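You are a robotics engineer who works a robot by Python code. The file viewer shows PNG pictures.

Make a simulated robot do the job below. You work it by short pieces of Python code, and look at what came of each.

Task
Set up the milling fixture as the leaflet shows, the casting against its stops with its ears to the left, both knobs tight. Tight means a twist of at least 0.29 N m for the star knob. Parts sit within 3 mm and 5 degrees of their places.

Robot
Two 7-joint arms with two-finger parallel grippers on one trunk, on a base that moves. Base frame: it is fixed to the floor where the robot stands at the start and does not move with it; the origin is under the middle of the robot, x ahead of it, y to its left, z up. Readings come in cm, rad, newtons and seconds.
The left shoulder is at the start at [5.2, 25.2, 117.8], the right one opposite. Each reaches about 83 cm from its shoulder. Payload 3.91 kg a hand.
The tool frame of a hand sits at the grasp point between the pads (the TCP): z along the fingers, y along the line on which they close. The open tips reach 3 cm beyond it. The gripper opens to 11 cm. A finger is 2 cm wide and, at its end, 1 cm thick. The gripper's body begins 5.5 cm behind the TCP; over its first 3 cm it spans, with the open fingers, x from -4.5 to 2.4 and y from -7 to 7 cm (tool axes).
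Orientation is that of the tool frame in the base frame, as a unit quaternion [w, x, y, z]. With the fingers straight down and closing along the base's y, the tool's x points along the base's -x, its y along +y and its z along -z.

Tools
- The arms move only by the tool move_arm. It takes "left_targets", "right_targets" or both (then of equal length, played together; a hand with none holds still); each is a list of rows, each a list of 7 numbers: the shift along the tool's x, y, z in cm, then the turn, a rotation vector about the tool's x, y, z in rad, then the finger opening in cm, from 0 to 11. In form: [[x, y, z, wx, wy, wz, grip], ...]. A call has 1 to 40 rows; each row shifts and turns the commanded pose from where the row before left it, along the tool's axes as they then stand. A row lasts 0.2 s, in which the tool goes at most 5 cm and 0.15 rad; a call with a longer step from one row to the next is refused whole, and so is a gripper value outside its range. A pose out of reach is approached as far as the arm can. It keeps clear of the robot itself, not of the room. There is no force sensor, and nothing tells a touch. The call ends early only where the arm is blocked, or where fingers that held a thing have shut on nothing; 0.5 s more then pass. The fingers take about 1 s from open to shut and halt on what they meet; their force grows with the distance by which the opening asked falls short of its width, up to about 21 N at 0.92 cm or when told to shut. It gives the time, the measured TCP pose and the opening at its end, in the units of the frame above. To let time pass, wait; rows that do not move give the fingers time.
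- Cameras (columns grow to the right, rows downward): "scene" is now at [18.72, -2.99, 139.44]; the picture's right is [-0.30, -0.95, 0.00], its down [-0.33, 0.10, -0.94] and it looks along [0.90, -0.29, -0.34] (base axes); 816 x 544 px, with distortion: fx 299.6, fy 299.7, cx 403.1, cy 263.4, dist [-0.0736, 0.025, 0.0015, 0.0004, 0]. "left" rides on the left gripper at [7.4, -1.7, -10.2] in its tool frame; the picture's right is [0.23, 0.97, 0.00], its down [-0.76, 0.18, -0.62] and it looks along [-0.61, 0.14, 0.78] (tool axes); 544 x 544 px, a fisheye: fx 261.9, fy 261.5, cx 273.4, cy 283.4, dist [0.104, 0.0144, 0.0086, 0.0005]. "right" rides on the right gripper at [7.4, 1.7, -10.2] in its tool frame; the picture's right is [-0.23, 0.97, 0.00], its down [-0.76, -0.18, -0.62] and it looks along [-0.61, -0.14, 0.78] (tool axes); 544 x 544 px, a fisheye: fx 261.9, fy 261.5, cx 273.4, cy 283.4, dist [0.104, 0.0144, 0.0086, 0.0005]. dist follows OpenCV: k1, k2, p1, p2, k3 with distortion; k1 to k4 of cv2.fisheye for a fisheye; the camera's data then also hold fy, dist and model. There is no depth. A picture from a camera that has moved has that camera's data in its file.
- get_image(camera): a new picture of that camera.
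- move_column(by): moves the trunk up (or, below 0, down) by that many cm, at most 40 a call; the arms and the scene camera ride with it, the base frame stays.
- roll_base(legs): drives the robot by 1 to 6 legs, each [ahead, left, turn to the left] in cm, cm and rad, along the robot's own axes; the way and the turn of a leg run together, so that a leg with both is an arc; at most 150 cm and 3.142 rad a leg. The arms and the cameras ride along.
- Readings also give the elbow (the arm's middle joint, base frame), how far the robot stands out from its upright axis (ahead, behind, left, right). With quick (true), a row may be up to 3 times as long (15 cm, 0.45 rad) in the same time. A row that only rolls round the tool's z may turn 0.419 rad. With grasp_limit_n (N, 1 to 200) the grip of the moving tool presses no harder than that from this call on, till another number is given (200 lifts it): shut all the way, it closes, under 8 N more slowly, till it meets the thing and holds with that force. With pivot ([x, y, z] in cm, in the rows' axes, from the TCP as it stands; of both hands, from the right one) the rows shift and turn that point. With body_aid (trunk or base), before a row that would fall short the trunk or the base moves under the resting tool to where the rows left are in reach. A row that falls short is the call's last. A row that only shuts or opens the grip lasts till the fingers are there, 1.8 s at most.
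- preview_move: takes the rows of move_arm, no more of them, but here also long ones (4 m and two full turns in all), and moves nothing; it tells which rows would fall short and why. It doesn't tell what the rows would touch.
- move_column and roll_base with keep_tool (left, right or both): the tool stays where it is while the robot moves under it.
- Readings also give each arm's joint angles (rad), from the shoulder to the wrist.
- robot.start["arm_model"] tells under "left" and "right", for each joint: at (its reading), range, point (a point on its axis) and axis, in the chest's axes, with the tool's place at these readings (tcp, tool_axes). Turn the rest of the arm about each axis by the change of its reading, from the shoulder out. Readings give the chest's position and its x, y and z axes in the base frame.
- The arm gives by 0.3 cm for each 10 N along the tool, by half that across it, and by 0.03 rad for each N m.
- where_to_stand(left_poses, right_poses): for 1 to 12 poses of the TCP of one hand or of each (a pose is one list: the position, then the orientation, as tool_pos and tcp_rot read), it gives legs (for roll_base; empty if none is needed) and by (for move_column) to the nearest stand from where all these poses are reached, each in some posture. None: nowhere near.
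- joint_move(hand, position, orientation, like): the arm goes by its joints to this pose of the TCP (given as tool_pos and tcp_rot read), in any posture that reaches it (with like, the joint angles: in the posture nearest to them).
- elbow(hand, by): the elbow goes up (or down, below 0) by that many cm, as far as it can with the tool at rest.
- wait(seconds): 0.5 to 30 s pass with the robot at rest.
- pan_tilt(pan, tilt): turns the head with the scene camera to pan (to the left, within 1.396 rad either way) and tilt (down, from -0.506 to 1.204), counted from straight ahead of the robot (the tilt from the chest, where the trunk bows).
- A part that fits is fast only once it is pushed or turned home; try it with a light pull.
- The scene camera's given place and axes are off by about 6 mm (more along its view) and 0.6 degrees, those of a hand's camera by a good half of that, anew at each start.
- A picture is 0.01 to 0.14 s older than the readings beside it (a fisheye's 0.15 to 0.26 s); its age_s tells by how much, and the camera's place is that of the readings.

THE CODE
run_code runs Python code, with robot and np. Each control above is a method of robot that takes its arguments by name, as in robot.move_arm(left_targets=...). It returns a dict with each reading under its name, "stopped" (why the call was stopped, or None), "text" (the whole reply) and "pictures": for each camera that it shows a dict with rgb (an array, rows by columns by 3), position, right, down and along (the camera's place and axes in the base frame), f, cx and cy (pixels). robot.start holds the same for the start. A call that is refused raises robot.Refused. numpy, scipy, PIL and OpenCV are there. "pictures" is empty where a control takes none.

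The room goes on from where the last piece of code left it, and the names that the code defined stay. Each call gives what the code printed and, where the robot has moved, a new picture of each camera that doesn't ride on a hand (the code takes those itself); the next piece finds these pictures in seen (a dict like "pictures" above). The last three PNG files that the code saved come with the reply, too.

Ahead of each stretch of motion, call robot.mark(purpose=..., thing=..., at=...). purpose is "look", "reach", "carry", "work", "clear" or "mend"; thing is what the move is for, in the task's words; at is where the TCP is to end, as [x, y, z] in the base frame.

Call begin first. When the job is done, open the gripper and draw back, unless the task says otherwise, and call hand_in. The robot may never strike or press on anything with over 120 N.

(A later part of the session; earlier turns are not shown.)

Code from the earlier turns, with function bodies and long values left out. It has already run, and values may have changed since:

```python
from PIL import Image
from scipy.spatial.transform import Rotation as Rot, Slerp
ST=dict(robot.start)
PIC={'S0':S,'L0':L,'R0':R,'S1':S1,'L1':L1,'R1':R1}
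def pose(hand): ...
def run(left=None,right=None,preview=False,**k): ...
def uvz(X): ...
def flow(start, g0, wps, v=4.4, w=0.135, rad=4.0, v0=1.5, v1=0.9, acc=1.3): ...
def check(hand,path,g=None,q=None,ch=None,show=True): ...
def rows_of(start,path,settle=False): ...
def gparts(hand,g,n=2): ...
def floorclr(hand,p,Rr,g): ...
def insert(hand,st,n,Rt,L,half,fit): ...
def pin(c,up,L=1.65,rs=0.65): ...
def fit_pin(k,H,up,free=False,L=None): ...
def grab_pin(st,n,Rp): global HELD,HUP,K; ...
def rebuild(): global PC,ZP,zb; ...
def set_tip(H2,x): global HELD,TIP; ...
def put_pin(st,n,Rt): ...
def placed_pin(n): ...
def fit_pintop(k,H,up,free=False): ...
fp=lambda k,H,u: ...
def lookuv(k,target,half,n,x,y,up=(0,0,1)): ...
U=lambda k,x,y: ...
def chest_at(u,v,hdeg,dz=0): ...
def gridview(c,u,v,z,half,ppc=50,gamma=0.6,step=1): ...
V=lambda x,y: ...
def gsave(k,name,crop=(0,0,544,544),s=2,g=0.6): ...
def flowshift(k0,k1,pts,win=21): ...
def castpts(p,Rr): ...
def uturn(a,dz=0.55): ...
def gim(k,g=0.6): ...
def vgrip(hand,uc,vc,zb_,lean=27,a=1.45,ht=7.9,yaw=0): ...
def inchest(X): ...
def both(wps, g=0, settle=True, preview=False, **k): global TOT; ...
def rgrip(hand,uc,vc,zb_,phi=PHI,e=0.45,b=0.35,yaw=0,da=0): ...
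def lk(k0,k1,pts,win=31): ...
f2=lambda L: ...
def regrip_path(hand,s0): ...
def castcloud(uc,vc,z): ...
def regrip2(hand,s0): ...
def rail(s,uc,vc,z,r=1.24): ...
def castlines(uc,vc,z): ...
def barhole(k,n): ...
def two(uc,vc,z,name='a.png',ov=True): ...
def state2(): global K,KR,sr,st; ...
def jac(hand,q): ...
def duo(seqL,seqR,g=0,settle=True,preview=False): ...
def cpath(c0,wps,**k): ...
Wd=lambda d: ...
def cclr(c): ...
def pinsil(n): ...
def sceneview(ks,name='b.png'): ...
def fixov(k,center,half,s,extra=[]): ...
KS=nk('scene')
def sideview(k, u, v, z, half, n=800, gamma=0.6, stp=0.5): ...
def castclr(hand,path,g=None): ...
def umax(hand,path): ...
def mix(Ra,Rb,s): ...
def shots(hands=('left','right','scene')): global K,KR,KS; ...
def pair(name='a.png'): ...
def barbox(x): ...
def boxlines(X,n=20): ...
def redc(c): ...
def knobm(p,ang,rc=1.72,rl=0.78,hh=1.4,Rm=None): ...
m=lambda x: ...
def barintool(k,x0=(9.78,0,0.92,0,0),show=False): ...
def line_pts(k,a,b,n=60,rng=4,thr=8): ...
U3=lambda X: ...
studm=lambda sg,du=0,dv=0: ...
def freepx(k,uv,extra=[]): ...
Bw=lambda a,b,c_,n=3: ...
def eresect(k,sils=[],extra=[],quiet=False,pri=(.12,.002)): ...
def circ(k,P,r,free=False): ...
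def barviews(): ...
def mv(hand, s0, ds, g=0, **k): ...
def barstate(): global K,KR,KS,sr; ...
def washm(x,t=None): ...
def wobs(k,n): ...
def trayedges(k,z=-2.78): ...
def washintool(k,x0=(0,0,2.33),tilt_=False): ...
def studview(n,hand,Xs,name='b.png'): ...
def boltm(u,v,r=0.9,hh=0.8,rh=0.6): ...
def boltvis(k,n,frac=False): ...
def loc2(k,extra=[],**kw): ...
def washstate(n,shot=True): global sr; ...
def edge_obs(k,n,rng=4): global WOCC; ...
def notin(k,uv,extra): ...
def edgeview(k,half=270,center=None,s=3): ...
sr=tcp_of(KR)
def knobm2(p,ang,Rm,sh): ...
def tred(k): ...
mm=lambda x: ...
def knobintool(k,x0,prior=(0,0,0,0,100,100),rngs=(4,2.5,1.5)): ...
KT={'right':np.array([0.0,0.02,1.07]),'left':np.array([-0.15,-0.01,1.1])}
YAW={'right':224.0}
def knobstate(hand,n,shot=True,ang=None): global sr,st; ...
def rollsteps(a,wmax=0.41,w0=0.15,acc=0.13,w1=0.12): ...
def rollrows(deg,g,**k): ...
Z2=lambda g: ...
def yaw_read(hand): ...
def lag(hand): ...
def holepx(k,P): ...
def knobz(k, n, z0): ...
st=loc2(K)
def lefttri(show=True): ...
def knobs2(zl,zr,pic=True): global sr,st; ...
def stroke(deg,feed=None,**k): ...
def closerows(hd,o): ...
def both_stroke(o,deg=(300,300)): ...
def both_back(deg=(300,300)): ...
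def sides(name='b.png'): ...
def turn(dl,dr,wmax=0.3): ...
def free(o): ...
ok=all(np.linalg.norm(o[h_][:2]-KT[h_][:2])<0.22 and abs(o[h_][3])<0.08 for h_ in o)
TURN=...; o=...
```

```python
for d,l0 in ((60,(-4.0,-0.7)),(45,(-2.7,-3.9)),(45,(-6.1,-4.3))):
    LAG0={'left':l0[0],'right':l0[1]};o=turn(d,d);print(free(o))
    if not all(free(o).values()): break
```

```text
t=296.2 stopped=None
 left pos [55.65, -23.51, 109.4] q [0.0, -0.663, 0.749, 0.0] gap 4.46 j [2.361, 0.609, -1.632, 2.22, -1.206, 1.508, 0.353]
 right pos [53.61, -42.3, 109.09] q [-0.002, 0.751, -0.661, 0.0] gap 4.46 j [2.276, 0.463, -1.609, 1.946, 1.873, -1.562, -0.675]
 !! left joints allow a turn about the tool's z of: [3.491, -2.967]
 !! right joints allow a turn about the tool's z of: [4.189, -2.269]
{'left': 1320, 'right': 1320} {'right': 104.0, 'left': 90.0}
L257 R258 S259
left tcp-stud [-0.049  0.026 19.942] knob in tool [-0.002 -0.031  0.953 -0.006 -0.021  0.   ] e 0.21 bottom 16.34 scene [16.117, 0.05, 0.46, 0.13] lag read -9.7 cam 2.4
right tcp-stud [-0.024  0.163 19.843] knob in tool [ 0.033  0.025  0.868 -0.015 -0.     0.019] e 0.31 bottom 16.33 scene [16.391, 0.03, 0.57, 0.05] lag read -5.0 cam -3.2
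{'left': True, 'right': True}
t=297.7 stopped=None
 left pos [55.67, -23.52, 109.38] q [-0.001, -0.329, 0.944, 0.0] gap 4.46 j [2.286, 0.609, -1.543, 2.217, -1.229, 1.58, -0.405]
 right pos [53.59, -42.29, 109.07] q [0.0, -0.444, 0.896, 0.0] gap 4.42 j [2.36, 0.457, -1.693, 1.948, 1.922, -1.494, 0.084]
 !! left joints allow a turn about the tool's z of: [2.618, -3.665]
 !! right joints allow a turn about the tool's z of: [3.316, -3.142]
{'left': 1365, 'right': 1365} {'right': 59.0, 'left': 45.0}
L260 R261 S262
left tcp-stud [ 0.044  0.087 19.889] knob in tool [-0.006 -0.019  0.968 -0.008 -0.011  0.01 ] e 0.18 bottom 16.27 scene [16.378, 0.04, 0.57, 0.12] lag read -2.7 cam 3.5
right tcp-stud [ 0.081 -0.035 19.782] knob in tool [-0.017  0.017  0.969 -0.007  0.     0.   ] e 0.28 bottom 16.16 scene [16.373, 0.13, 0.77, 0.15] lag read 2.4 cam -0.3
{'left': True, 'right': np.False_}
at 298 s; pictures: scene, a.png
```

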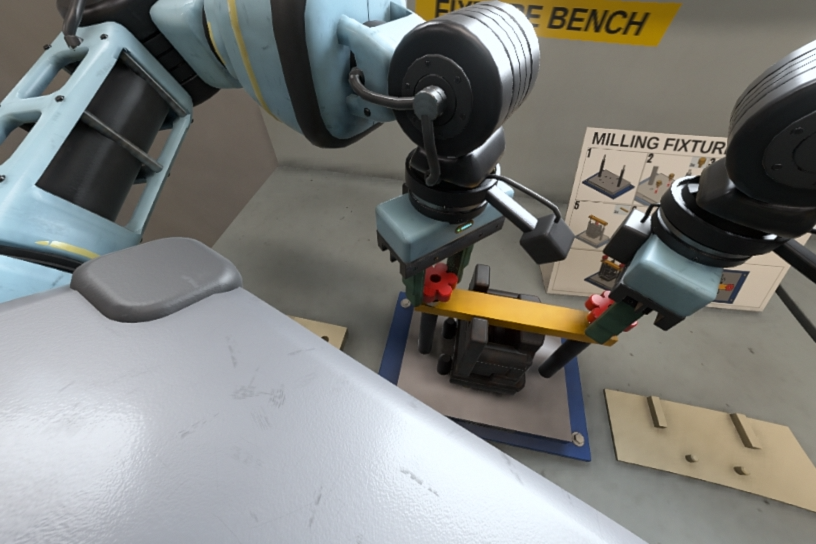

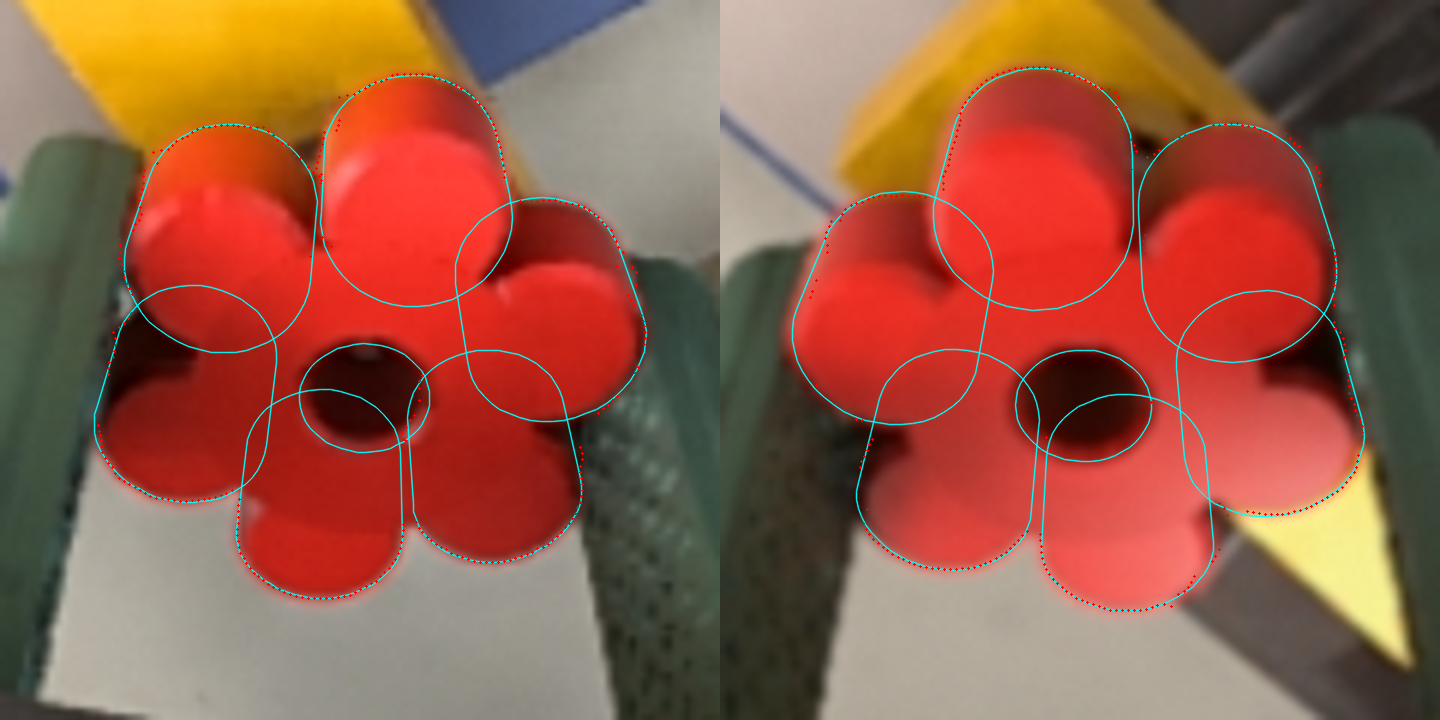

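```python
LAG0={'left':-6.1,'right':-3};o=turn(45,45);print(free(o))
if all(free(o).values()): LAG0={'left':-2,'right':0};o=turn(45,45);print(free(o))
```

```text
t=299.8 stopped=None
 left pos [55.86, -23.62, 109.4] q [-0.001, 0.056, 0.998, 0.001] gap 4.46 j [2.211, 0.604, -1.475, 2.217, -1.258, 1.635, -1.169]
 right pos [53.5, -42.46, 109.13] q [0.0, -0.066, 0.998, 0.0] gap 4.42 j [2.421, 0.445, -1.772, 1.946, 1.962, -1.433, 0.845]
 !! left joints allow a turn about the tool's z of: [1.92, -4.538]
 !! right joints allow a turn about the tool's z of: [2.618, -3.84]
{'left': 1410, 'right': 1410} {'right': 14.0, 'left': 0.0}
L263 R264 S265
left tcp-stud [ 0.063  0.018 19.923] knob in tool [ 0.006 -0.042  0.957  0.006 -0.02   0.   ] e 0.16 bottom 16.32 scene [16.368, 0.05, 0.53, 0.08] lag read -0.1 cam -1.3
right tcp-stud [ 0.091 -0.023 19.826] knob in tool [-0.047  0.021  1.011 -0.006  0.012 -0.   ] e 0.37 bottom 16.16 scene [16.345, 0.01, 0.54, 0.13] lag read -0.3 cam -1.8
{'left': True, 'right': True}
t=301.3 stopped=None
 left pos [55.85, -23.64, 109.38] q [0.0, 0.433, 0.901, 0.001] gap 4.46 j [2.14, 0.595, -1.4, 2.217, -1.285, 1.696, -1.934]
 right pos [53.51, -42.44, 109.11] q [-0.002, 0.318, 0.948, 0.0] gap 4.42 j [2.501, 0.426, -1.864, 1.946, 2.016, -1.358, 1.592]
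 !! left joints allow a turn about the tool's z of: [1.047, -5.236]
 !! right joints allow a turn about the tool's z of: [1.745, -4.712]
{'left': 1455, 'right': 1455} {'right': -31.0, 'left': -45.0}
L266 R267 S268
left tcp-stud [ 0.08   0.032 19.87 ] knob in tool [-0.026 -0.029  0.99  -0.007  0.    -0.   ] e 0.37 bottom 16.23 scene [16.359, 0.04, 0.54, 0.06] lag read 1.4 cam 7.3
right tcp-stud [ 0.043 -0.023 19.852] knob in tool [-0.     0.012  0.94  -0.007  0.     0.   ] e 0.29 bottom 16.26 scene [16.325, 0.04, 0.56, 0.04] lag read 5.8 cam 7.2
{'left': True, 'right': True}
at 301 s; pictures: scene, a.png
```

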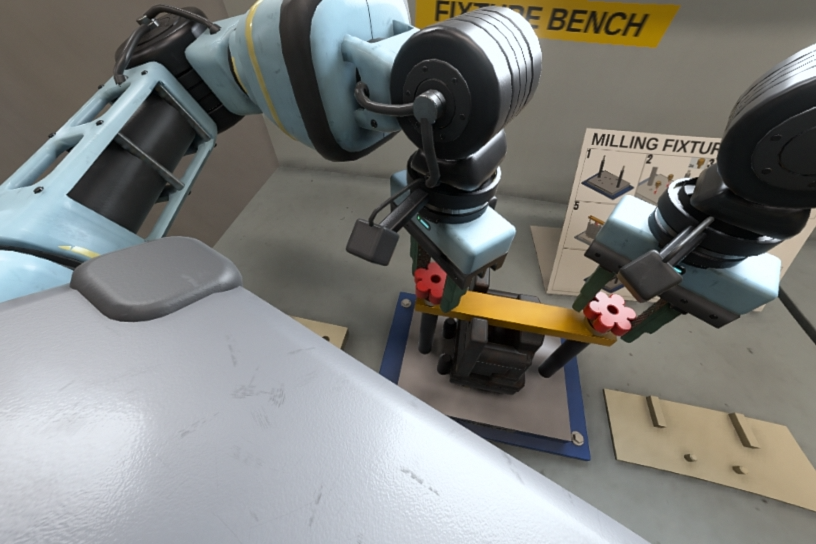

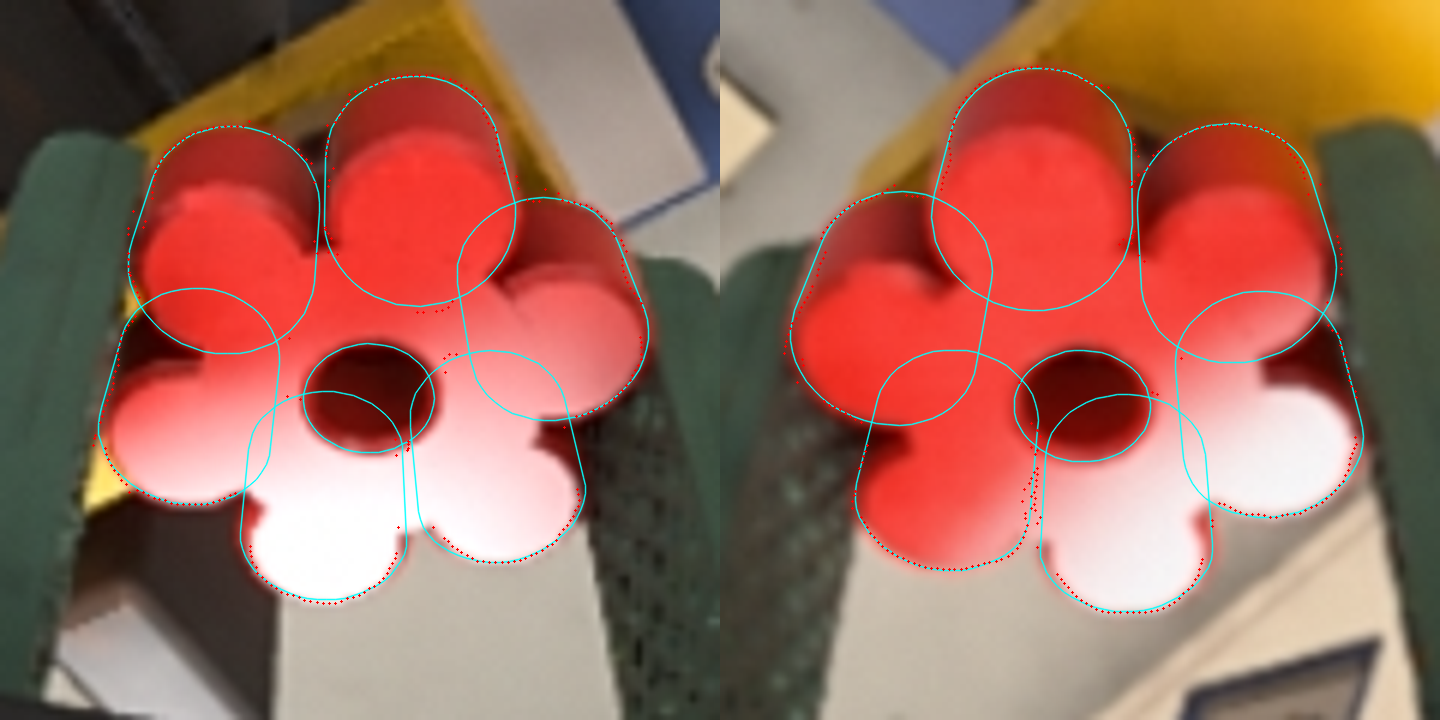

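```python
LAG0={'left':-7,'right':0};o=turn(45,45,wmax=0.2);print(free(o))
```

```text
t=302.8 stopped=None
 left pos [55.83, -23.65, 109.37] q [0.0, 0.743, 0.67, 0.002] gap 4.46 j [2.077, 0.583, -1.339, 2.217, -1.309, 1.749, -2.695]
 right pos [53.53, -42.44, 109.1] q [0.0, 0.653, 0.757, 0.001] gap 4.45 j [2.601, 0.393, -1.983, 1.944, 2.094, -1.26, 2.314]
 !! left joints allow a turn about the tool's z of: [0.349, -6.109]
 !! right joints allow a turn about the tool's z of: [1.047, -5.411]
{'left': 1500, 'right': 1500} {'right': -76.0, 'left': -90.0}
L269 R270 S271
left tcp-stud [ 0.073 -0.008 19.826] knob in tool [ 0.008 -0.051  0.96   0.015 -0.034  0.   ] e 0.35 bottom 16.22 scene [16.323, 0.08, 0.36, 0.22] lag read 8.8 cam 14.2
right tcp-stud [-0.006 -0.026 19.806] knob in tool [ 0.008  0.019  0.952 -0.007  0.014 -0.   ] e 0.21 bottom 16.20 scene [16.319, 0.07, 0.57, 0.05] lag read 14.9 cam 22.2
{'left': np.False_, 'right': np.False_}
at 303 s; pictures: scene, a.png
```

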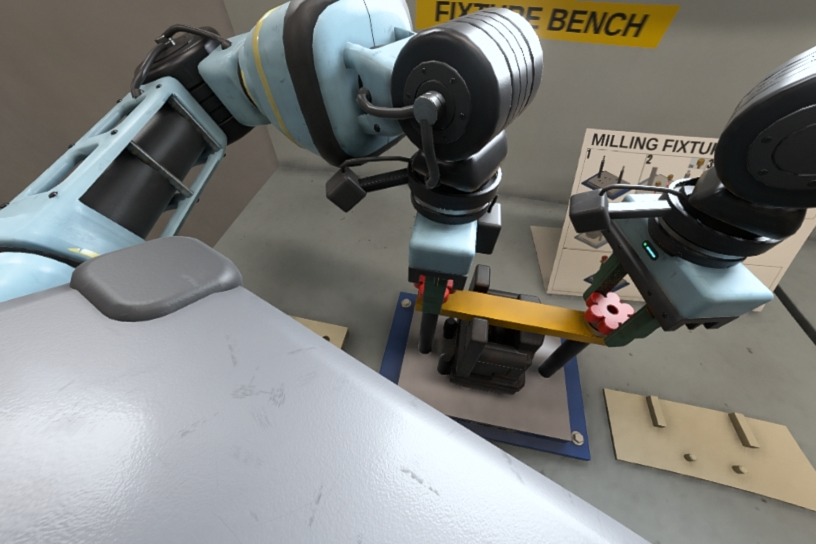

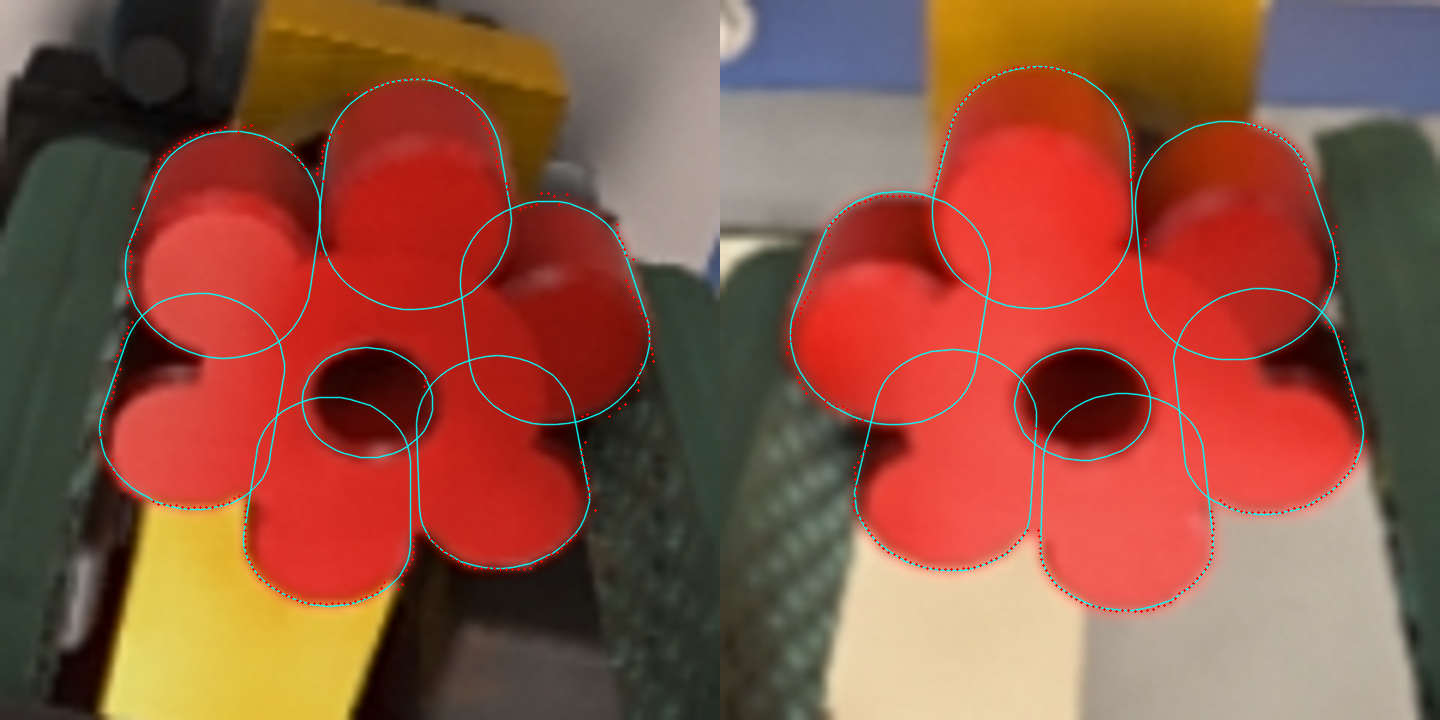

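```python
o=turn(15,19,wmax=0.12)
```

```text
t=304.1 stopped=None
 left pos [55.81, -23.66, 109.37] q [-0.001, 0.823, 0.569, 0.002] gap 4.46 j [2.056, 0.578, -1.307, 2.218, -1.314, 1.773, -2.943]
 right pos [53.53, -42.46, 109.09] q [-0.002, 0.768, 0.641, 0.002] gap 4.45 j [2.656, 0.372, -2.039, 1.946, 2.142, -1.213, 2.611]
 !! left joints allow a turn about the tool's z of: [0.0, -6.283]
 !! right joints allow a turn about the tool's z of: [0.698, -5.76]
{'left': 1515, 'right': 1519} {'right': -95.0, 'left': -105.0}
L272 R273 S274
left tcp-stud [ 0.065 -0.025 19.829] knob in tool [ 0.035 -0.035  0.92   0.025 -0.     0.013] e 0.35 bottom 16.26 scene [11.477, 1.15, 4.05, 0.29] lag read 12.8 cam 15.9
right tcp-stud [-0.046 -0.081 19.795] knob in tool [ 0.016  0.026  0.961 -0.001  0.017  0.   ] e 0.24 bottom 16.18 scene [16.317, 0.07, 0.57, 0.04] lag read 19.5 cam 22.5
at 304 s; pictures: scene, a.png
```

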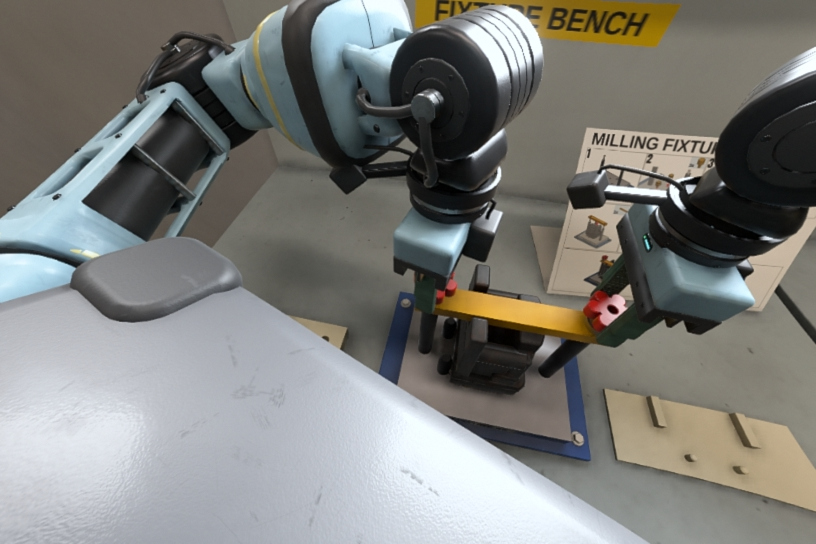

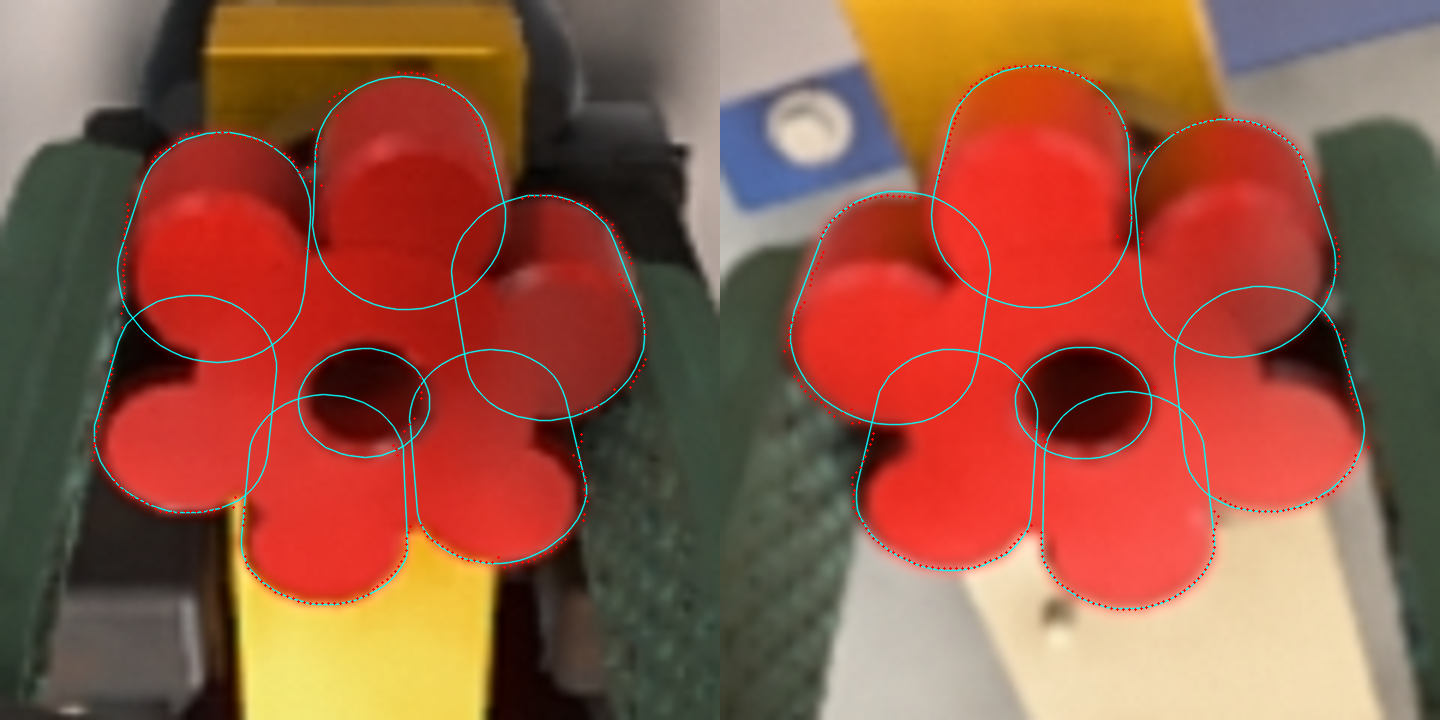

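```python
print(lag('left'), lag('right'))
print(st, sr)
```

```text
12.82655849445251 19.48369255975477
(array([ 55.771, -23.651, 109.179]), Rotation.from_matrix(array([[ 0.35 ,  0.937,  0.002],
                            [ 0.937, -0.35 ,  0.002],
                            [ 0.002,  0.001, -1.   ]]))) (array([ 53.506, -42.572, 109.145]), Rotation.from_matrix(array([[ 0.176,  0.984,  0.003],
                            [ 0.984, -0.176,  0.005],
                            [ 0.006,  0.002, -1.   ]])))
at 304 s; pictures: none, as the robot has not moved
```

```python
sl0=pose('left');sr0=pose('right')
pl=flow(sl0,6.0,[(sl0[0]+Wd((0,0,8)),None,6.0),(sl0[0]+Wd((-2,15,11)),None,6.0)],v=3.5,rad=2.5,v0=1.0)
pr=flow(sr0,6.0,[(sr0[0]+Wd((0,0,8)),None,6.0),(sr0[0]+Wd((-7,-14,11)),None,6.0)],v=3.5,rad=2.5,v0=1.0)
print(np.round([uvz(p[0]) for p in pl],1));print(np.round([uvz(p[0]) for p in pr],1))
check('left',pl);check('right',pr)
RL=rows_of(sl0,pl);RRr=rows_of(sr0,pr)
run(RL,RRr,preview=True)
print(uvz(ST['left_elbow']) if 'left_elbow' in ST else list(ST.keys()))
```

```text
[[ 0.1  9.5 21. ]
 [ 0.1  9.5 23.2]
 [ 0.1  9.6 26.5]
 [-0.2 11.9 28.5]
 [-0.6 15.1 29.2]
 [-1.1 18.4 29.8]
 [-1.5 21.6 30.4]
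 [-1.8 23.6 30.9]
 [-1.9 24.5 31. ]]
[[ -0.   -9.5  20.7]
 [ -0.   -9.5  22.9]
 [ -0.1  -9.6  26.3]
 [ -1.3 -11.9  28.3]
 [ -2.7 -14.9  28.9]
 [ -4.2 -17.8  29.5]
 [ -5.7 -20.8  30.2]
 [ -6.7 -22.7  30.6]
 [ -7.  -23.5  30.7]]
n 9 hand [ 2.4  3.3  6.   7.8  9.1 11.2 13.7 15.5 16.2] 
 arm [15.6 17.3 20.  22.4 24.  25.7 26.9 27.3 27.4] 
 ikerr 1.23 q [ 2.221  0.955 -0.978  2.348 -0.854  1.987 -2.982] elbow [ 65.274  16.353 124.931]
n 9 hand [ 2.5  3.2  5.9  7.6  9.  11.2 13.8 15.6 16.4] 
 arm [18.6 20.8 24.2 26.2 27.2 28.6 30.1 31.2 31.7] 
 ikerr 0.00 q [ 2.884  0.83  -2.015  2.     2.222 -1.59   2.336] elbow [ 18.101 -70.638 136.567]
9 rows: left hand would fall short: row 8 (row 8: joint 6, 7 at its end (1 is at the shoulder); short by 1.7 cm and 0.0 rad; another posture of the arm reaches the last pose; with body_aid the robot looks for a place from which the rows are in reach)
[10.305 37.887 32.19 ]
at 304 s; pictures: scene
```

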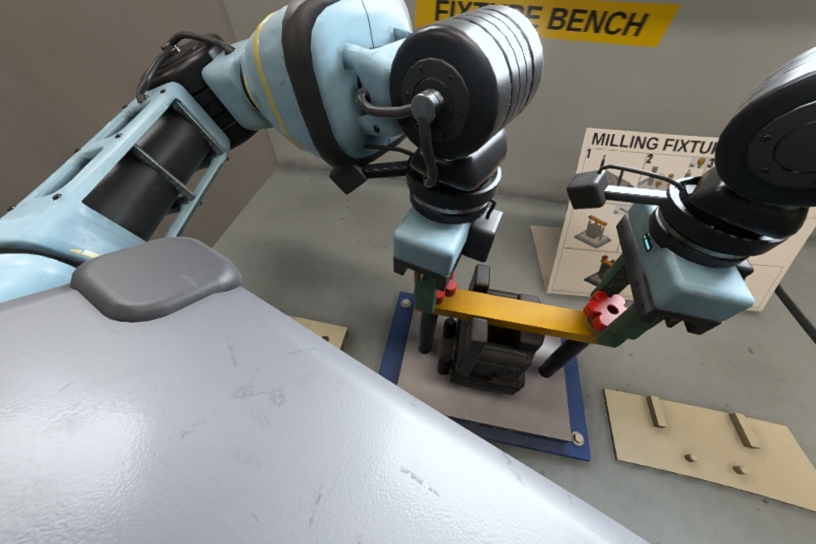

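```python
print(ST['left_joint angles'])
for off,yw in (((-2,15,11),-70),((2,15,9),-70),((0,14,9),-70),((4,14,9),-70)):
    pl=flow(sl0,6.0,[(sl0[0]+Wd((0,0,7.5)),None,6.0),(sl0[0]+Wd(off),Rot.from_rotvec([0,0,np.radians(yw+105)])*sl0[1],6.0)],v=3.5,rad=2.5,v0=1.0)
    print(off,yw);check('left',pl)
    run(rows_of(sl0,pl),RRr,preview=True)
```

```text
[2.056, 0.578, -1.307, 2.218, -1.314, 1.773, -2.943]
(-2, 15, 11) -70
n 9 hand [ 2.4  3.3  6.   7.6  9.4 12.  14.4 16.  16.6] 
 arm [15.6 17.3 20.  22.4 24.2 26.3 27.4 27.6 27.6] 
 ikerr 0.00 q [ 2.346  1.011 -1.135  2.326 -0.855  1.941 -2.508] elbow [ 63.86   18.184 126.533]
9 rows: every row is in reach
(2, 15, 9) -70
n 9 hand [ 2.4  3.3  6.   7.5  8.7 10.6 12.7 14.  14.6] 
 arm [15.6 17.3 20.  22.1 23.7 25.6 27.4 27.6 27.6] 
 ikerr 0.00 q [ 2.258  1.039 -1.171  2.27  -0.999  1.951 -2.635] elbow [ 64.12   18.651 124.593]
9 rows: every row is in reach
(0, 14, 9) -70
n 9 hand [ 2.4  3.2  5.9  7.4  8.8 10.4 12.3 13.6 14.2] 
 arm [15.6 17.3 20.  22.1 23.6 25.2 27.1 27.5 27.6] 
 ikerr 0.00 q [ 2.282  1.003 -1.169  2.313 -0.956  1.921 -2.552] elbow [ 64.481  17.691 125.334]
9 rows: every row is in reach
(4, 14, 9) -70
n 9 hand [ 2.4  3.3  5.9  7.3  8.4 10.  11.9 13.2 13.8] 
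 arm [15.6 17.3 20.  22.1 23.6 25.3 27.2 27.4 27.5] 
 ikerr 0.00 q [ 2.241  1.004 -1.191  2.204 -1.052  1.958 -2.677] elbow [ 64.75   17.572 124.502]
9 rows: every row is in reach
at 304 s; pictures: scene
```

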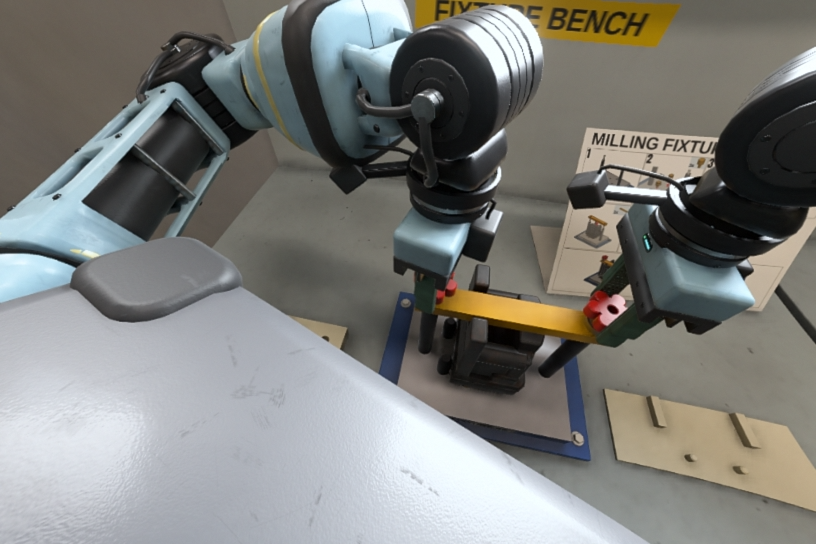

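```python
robot.mark(purpose='clear',thing='star knobs',at=[float(x) for x in sl0[0]+Wd((-2,15,11))])
print('before');o0=knobs2(16.32,16.32,pic=False)
run([[0,0,0,0,0,0,6.0]],[[0,0,0,0,0,0,6.0]])
print('after');o1=knobs2(16.32,16.32)
sides()
```

```text
before
L275 R276 S277
left tcp-stud [ 0.065 -0.026 19.828] knob in tool [ 0.044 -0.039  0.868  0.026 -0.     0.033] e 0.33 bottom 16.31 scene [13.381, 0.9, 2.98, 0.24] lag read 12.8 cam 15.9
right tcp-stud [-0.046 -0.08  19.798] knob in tool [0.019 0.01  0.955 0.006 0.001 0.   ] e 0.20 bottom 16.19 scene [16.317, 0.07, 0.57, 0.05] lag read 19.5 cam 22.6
t=305.2 stopped=None
 left pos [55.82, -23.67, 109.44] q [0.0, 0.827, 0.562, 0.002] gap 5.96 j [2.054, 0.576, -1.304, 2.217, -1.314, 1.777, -2.96]
 right pos [53.77, -42.47, 109.27] q [-0.001, 0.774, 0.634, 0.001] gap 5.96 j [2.658, 0.37, -2.042, 1.941, 2.145, -1.213, 2.623]
 !! left joints allow a turn about the tool's z of: [0.0, -6.283]
 !! right joints allow a turn about the tool's z of: [0.698, -5.76]
after
L278 R279 S280
left tcp-stud [ 0.051 -0.099 20.008] knob in tool [ 0.082 -0.042  1.063  0.038 -0.     0.001] e 0.33 bottom 16.29 scene [13.323, 0.76, 2.89, 0.4] lag read -3.2 cam -3.5
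right tcp-stud [ 0.065 -0.173 19.967] knob in tool [ 0.084 -0.122  1.147  0.025  0.    -0.   ] e 0.15 bottom 16.17 scene [16.317, 0.07, 0.56, 0.05] lag read 1.1 cam 2.7
cams [ 2.645 -2.661 29.872] [ 0.033 16.886 30.577]
at 305 s; pictures: scene, a.png, b.png
```

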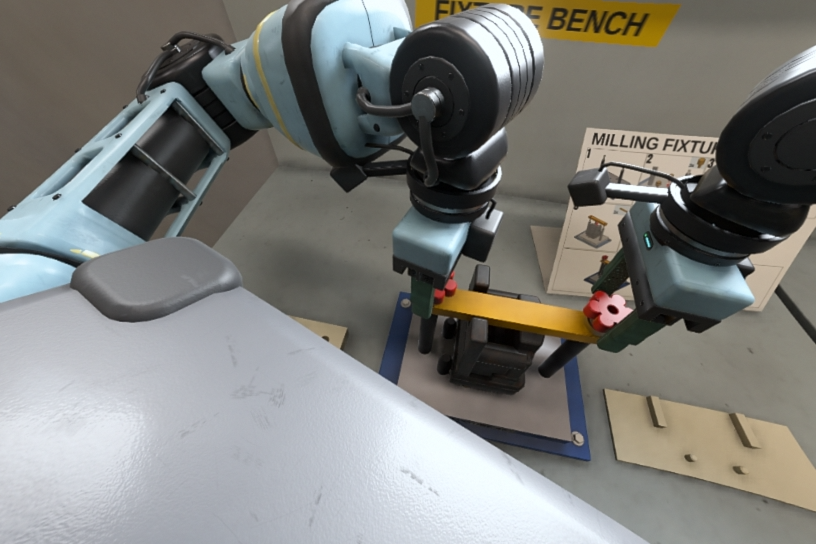

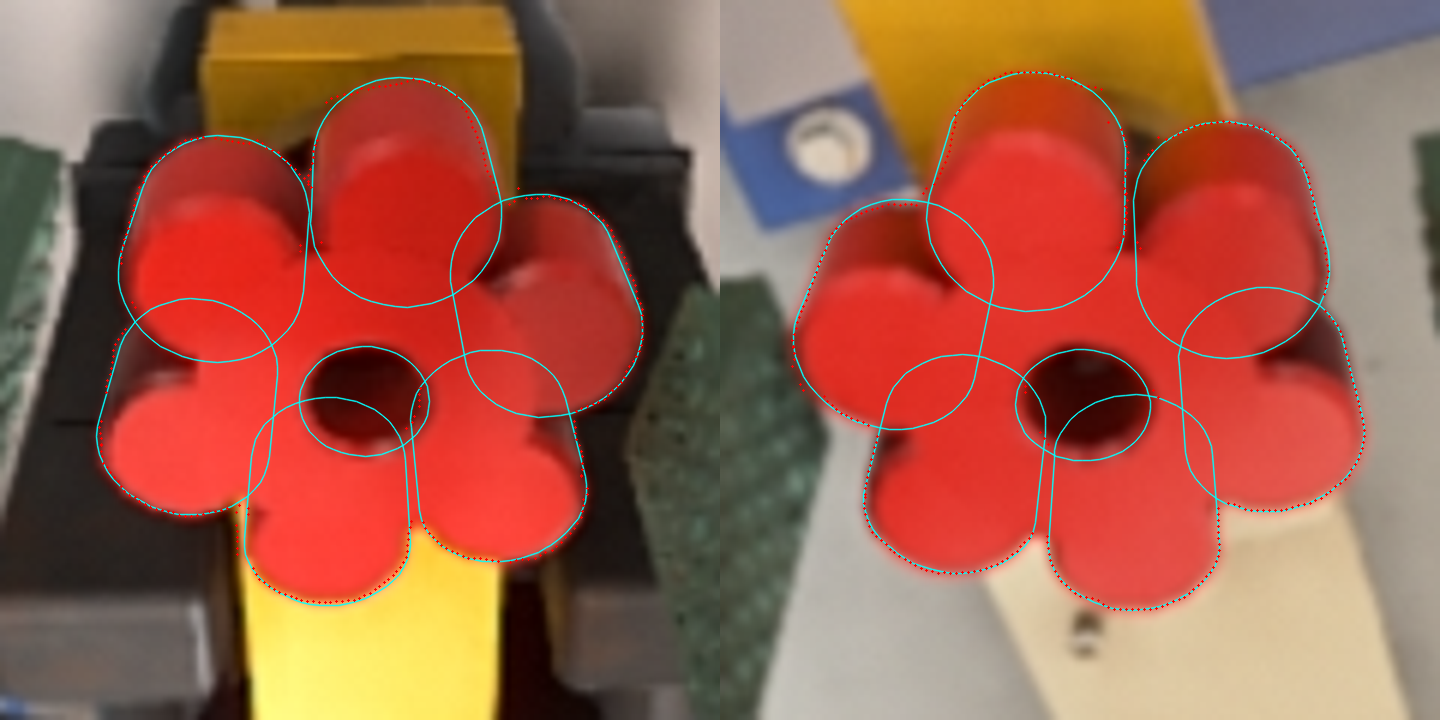

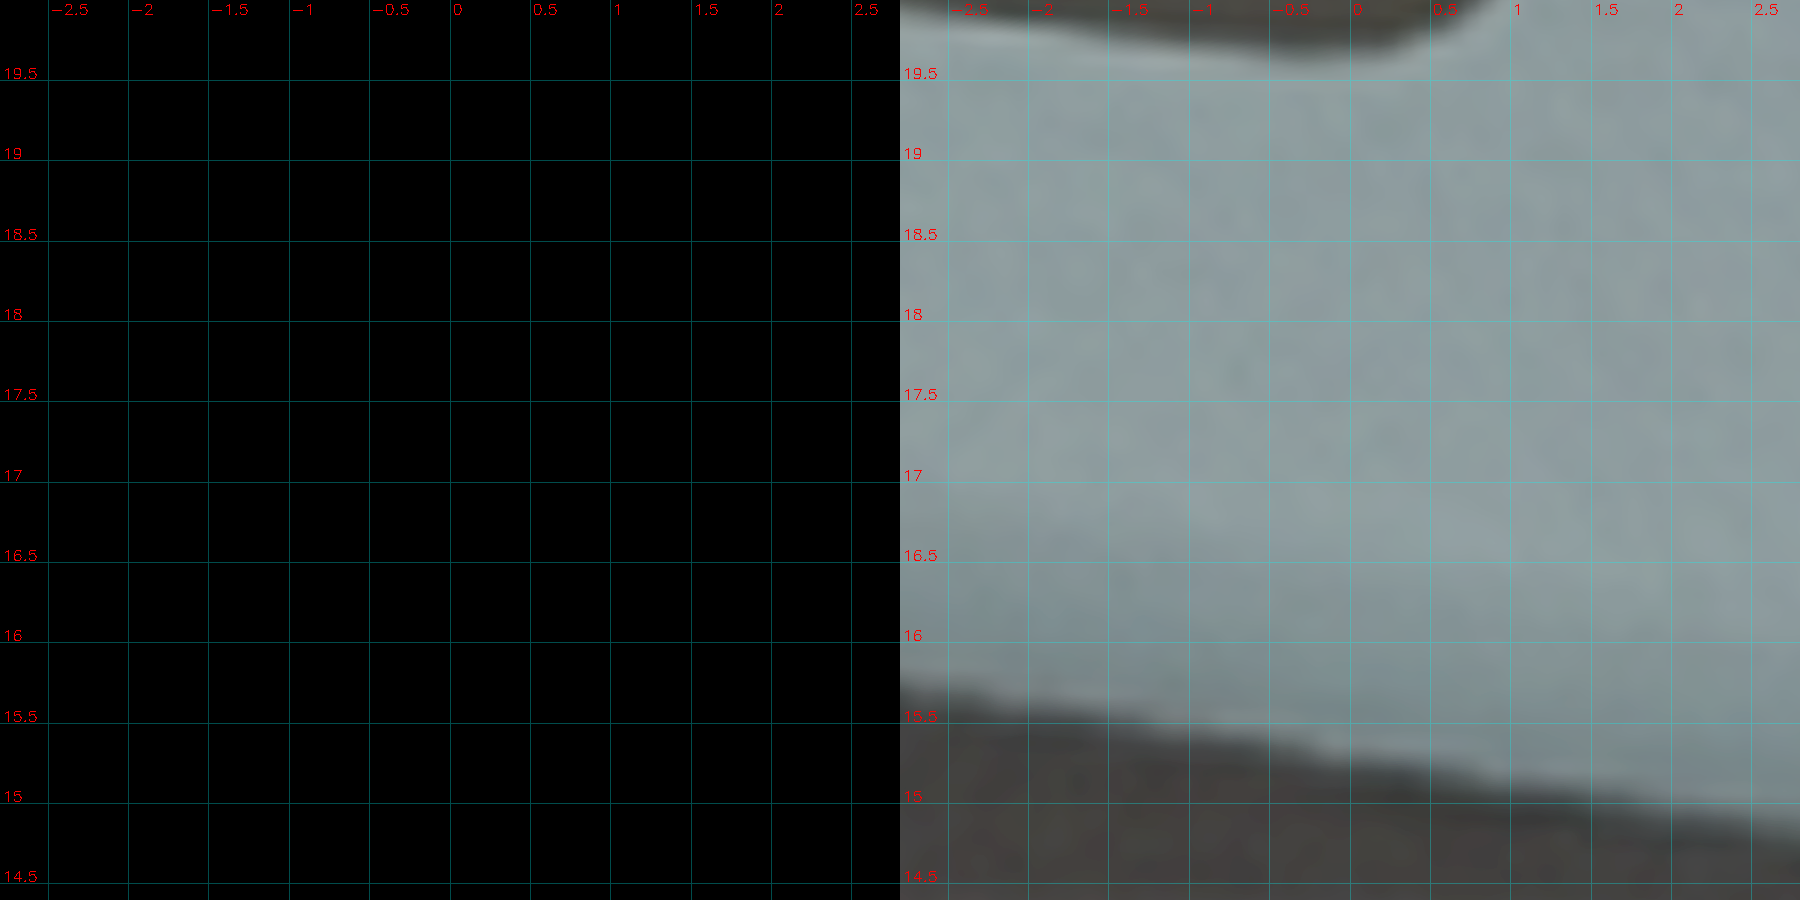

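```python
robot.mark(purpose='work',thing='star knobs',at=[float(x) for x in pose('left')[0]])
both_back((60,60))
o=knobs2(16.32,16.32,pic=False)
a=closerows('left',o)+[[0,0,0,0,0,0,0]]+stroke(40,wmax=0.2)+Z2(0);b=closerows('right',o)+[[0,0,0,0,0,0,0]]+stroke(40,wmax=0.2)+Z2(0)
print(np.round(a,3));print(np.round(b,3))
if not any(a[0][:2]+b[0][:2]): a,b=a[1:],b[1:]
r=run(a,b,preview=True);assert 'every row' in r['text']
r=run(a,b)
for h in ('left','right'): YAW[h]-=40;TURN[h]+=40
o=knobs2(16.32,16.32)
```

```text
8 rows: every row is in reach
t=306.9 stopped=None
 left pos [55.69, -23.58, 109.33] q [-0.001, 0.435, 0.9, 0.003] gap 5.96 j [2.138, 0.592, -1.4, 2.217, -1.285, 1.698, -1.934]
 right pos [53.56, -42.38, 109.27] q [0.0, 0.353, 0.936, 0.001] gap 5.96 j [2.512, 0.424, -1.874, 1.944, 2.026, -1.347, 1.658]
 !! left joints allow a turn about the tool's z of: [1.047, -5.236]
 !! right joints allow a turn about the tool's z of: [1.745, -4.712]
L281 R282 S283
left tcp-stud [ 0.061 -0.041 19.851] knob in tool [0.014 0.049 0.913 0.027 0.018 0.024] e 0.26 bottom 16.29 scene [16.347, 0.03, 0.54, 0.07] lag read -3.1 cam -4.2
right tcp-stud [ 0.097 -0.084 19.894] knob in tool [ 0.063  0.03   1.009  0.025  0.001 -0.   ] e 0.23 bottom 16.23 scene [16.315, 0.07, 0.55, 0.05] lag read 1.6 cam 0.7
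[[0.007 0.042 0.    0.    0.    0.    5.5  ]
 [0.    0.    0.    0.    0.    0.    0.   ]
 [0.    0.    0.017 0.    0.    0.114 0.   ]
 [0.    0.    0.    0.    0.    0.162 0.   ]
 [0.    0.    0.    0.    0.    0.162 0.   ]
 [0.    0.    0.    0.    0.    0.162 0.   ]
 [0.    0.    0.    0.    0.    0.097 0.   ]
 [0.    0.    0.    0.    0.    0.    0.   ]
 [0.    0.    0.    0.    0.    0.    0.   ]]
[[0.    0.    0.    0.    0.    0.    5.5  ]
 [0.    0.    0.    0.    0.    0.    0.   ]
 [0.    0.    0.017 0.    0.    0.114 0.   ]
 [0.    0.    0.    0.    0.    0.162 0.   ]
 [0.    0.    0.    0.    0.    0.162 0.   ]
 [0.    0.    0.    0.    0.    0.162 0.   ]
 [0.    0.    0.    0.    0.    0.097 0.   ]
 [0.    0.    0.    0.    0.    0.    0.   ]
 [0.    0.    0.    0.    0.    0.    0.   ]]
9 rows: every row is in reach
t=309.7 stopped=None
 left pos [55.73, -23.38, 109.34] q [0.001, 0.711, 0.703, 0.0] gap 4.72 j [2.091, 0.595, -1.347, 2.225, -1.304, 1.735, -2.608]
 right pos [53.52, -42.43, 109.08] q [-0.002, 0.649, 0.761, -0.001] gap 4.85 j [2.601, 0.391, -1.981, 1.941, 2.096, -1.265, 2.302]
 !! left joints allow a turn about the tool's z of: [0.349, -5.934]
 !! right joints allow a turn about the tool's z of: [1.047, -5.411]
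L284 R285 S286
left tcp-stud [ 0.079  0.14  19.829] knob in tool [ 0.176 -0.184  0.586  0.074  0.    -0.   ] e 0.40 bottom 16.59 scene [15.891, 1.33, 1.41, 0.24] lag read 13.4 cam 14.1
right tcp-stud [ 0.032 -0.114 19.773] knob in tool [0.241 0.176 0.721 0.045 0.    0.   ] e 0.34 bottom 16.40 scene [16.317, 0.09, 0.57, 0.03] lag read 8.7 cam 10.5
at 310 s; pictures: scene, a.png
```

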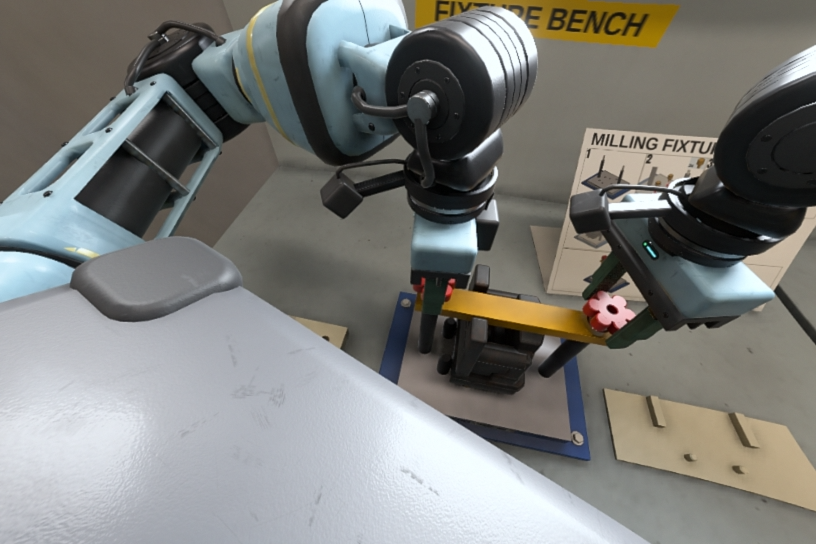

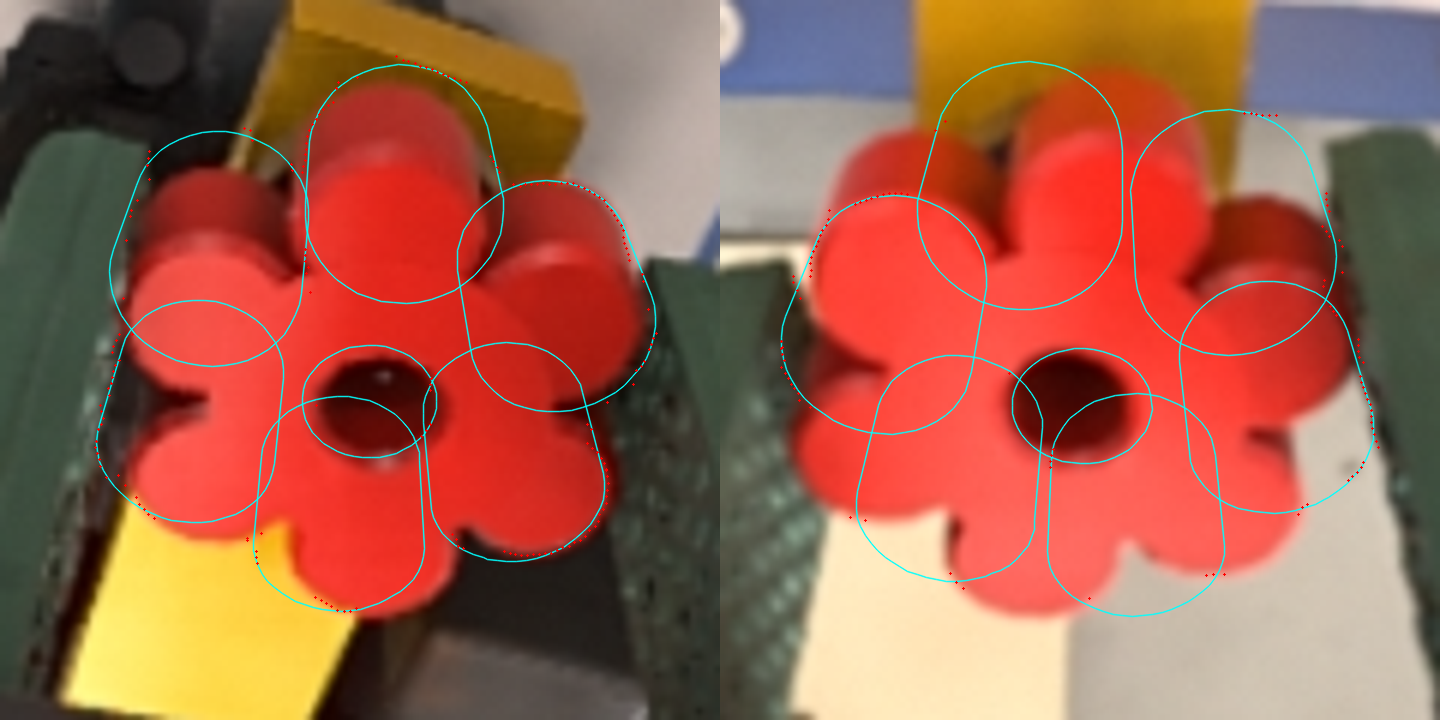

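```python
sl0=pose('left');sr0=pose('right');G=6.6
pl=flow(sl0,G,[(sl0[0]+Wd((0,0,7.5)),None,G),(sl0[0]+Wd((-2,15,11)),Rot.from_rotvec([0,0,np.radians(15)])*sl0[1],G)],v=3.5,rad=2.5,v0=1.0)
pr=flow(sr0,G,[(sr0[0]+Wd((0,0,7.5)),None,G),(sr0[0]+Wd((-7,-14,11)),None,G)],v=3.5,rad=2.5,v0=1.0)
check('left',pl);check('right',pr)
RL=[[0,0,0,0,0,0,G]]+rows_of(sl0,pl);RRr=[[0,0,0,0,0,0,G]]+rows_of(sr0,pr)
r=run(RL,RRr,preview=True);assert 'every row' in r['text']
robot.mark(purpose='clear',thing='star knobs',at=[float(x) for x in pl[-1][0]])
r=run(RL,RRr)
shots();pair('a.png')
Image.fromarray(PIC[KS]['rgb']).crop((360,230,680,480)).resize((1280,1000),Image.BICUBIC).save('b.png')
```

```text
n 9 hand [ 2.8  3.5  6.1  7.9  9.6 11.8 14.4 16.1 16.8] 
 arm [16.1 17.7 20.3 22.6 24.5 26.5 27.5 27.7 27.8] 
 ikerr 0.00 q [ 2.329  1.019 -1.115  2.332 -0.857  1.946 -2.508] elbow [ 63.714  18.45  126.245]
n 9 hand [ 2.8  3.4  5.8  7.   8.3 10.2 12.8 14.5 15.3] 
 arm [18.5 20.7 24.  25.9 27.  28.4 30.  31.2 31.7] 
 ikerr 0.00 q [ 2.82   0.842 -1.94   1.996  2.195 -1.632  2.025] elbow [ 18.665 -71.163 135.55 ]
10 rows: every row is in reach
t=312.4 stopped=None
 left pos [55.71, -8.36, 120.46] q [0.001, 0.62, 0.784, 0.001] gap 6.58 j [2.327, 1.021, -1.114, 2.33, -0.86, 1.951, -2.527]
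 right pos [44.98, -55.5, 120.01] q [-0.002, 0.652, 0.758, -0.001] gap 6.56 j [2.71, 0.866, -1.798, 2.007, 2.154, -1.695, 2.091]
 !! left joints allow a turn about the tool's z of: [0.524, -5.76]
 !! right joints allow a turn about the tool's z of: [1.047, -5.236]
L287 R288 S289
at 312 s; pictures: scene, a.png, b.png
```

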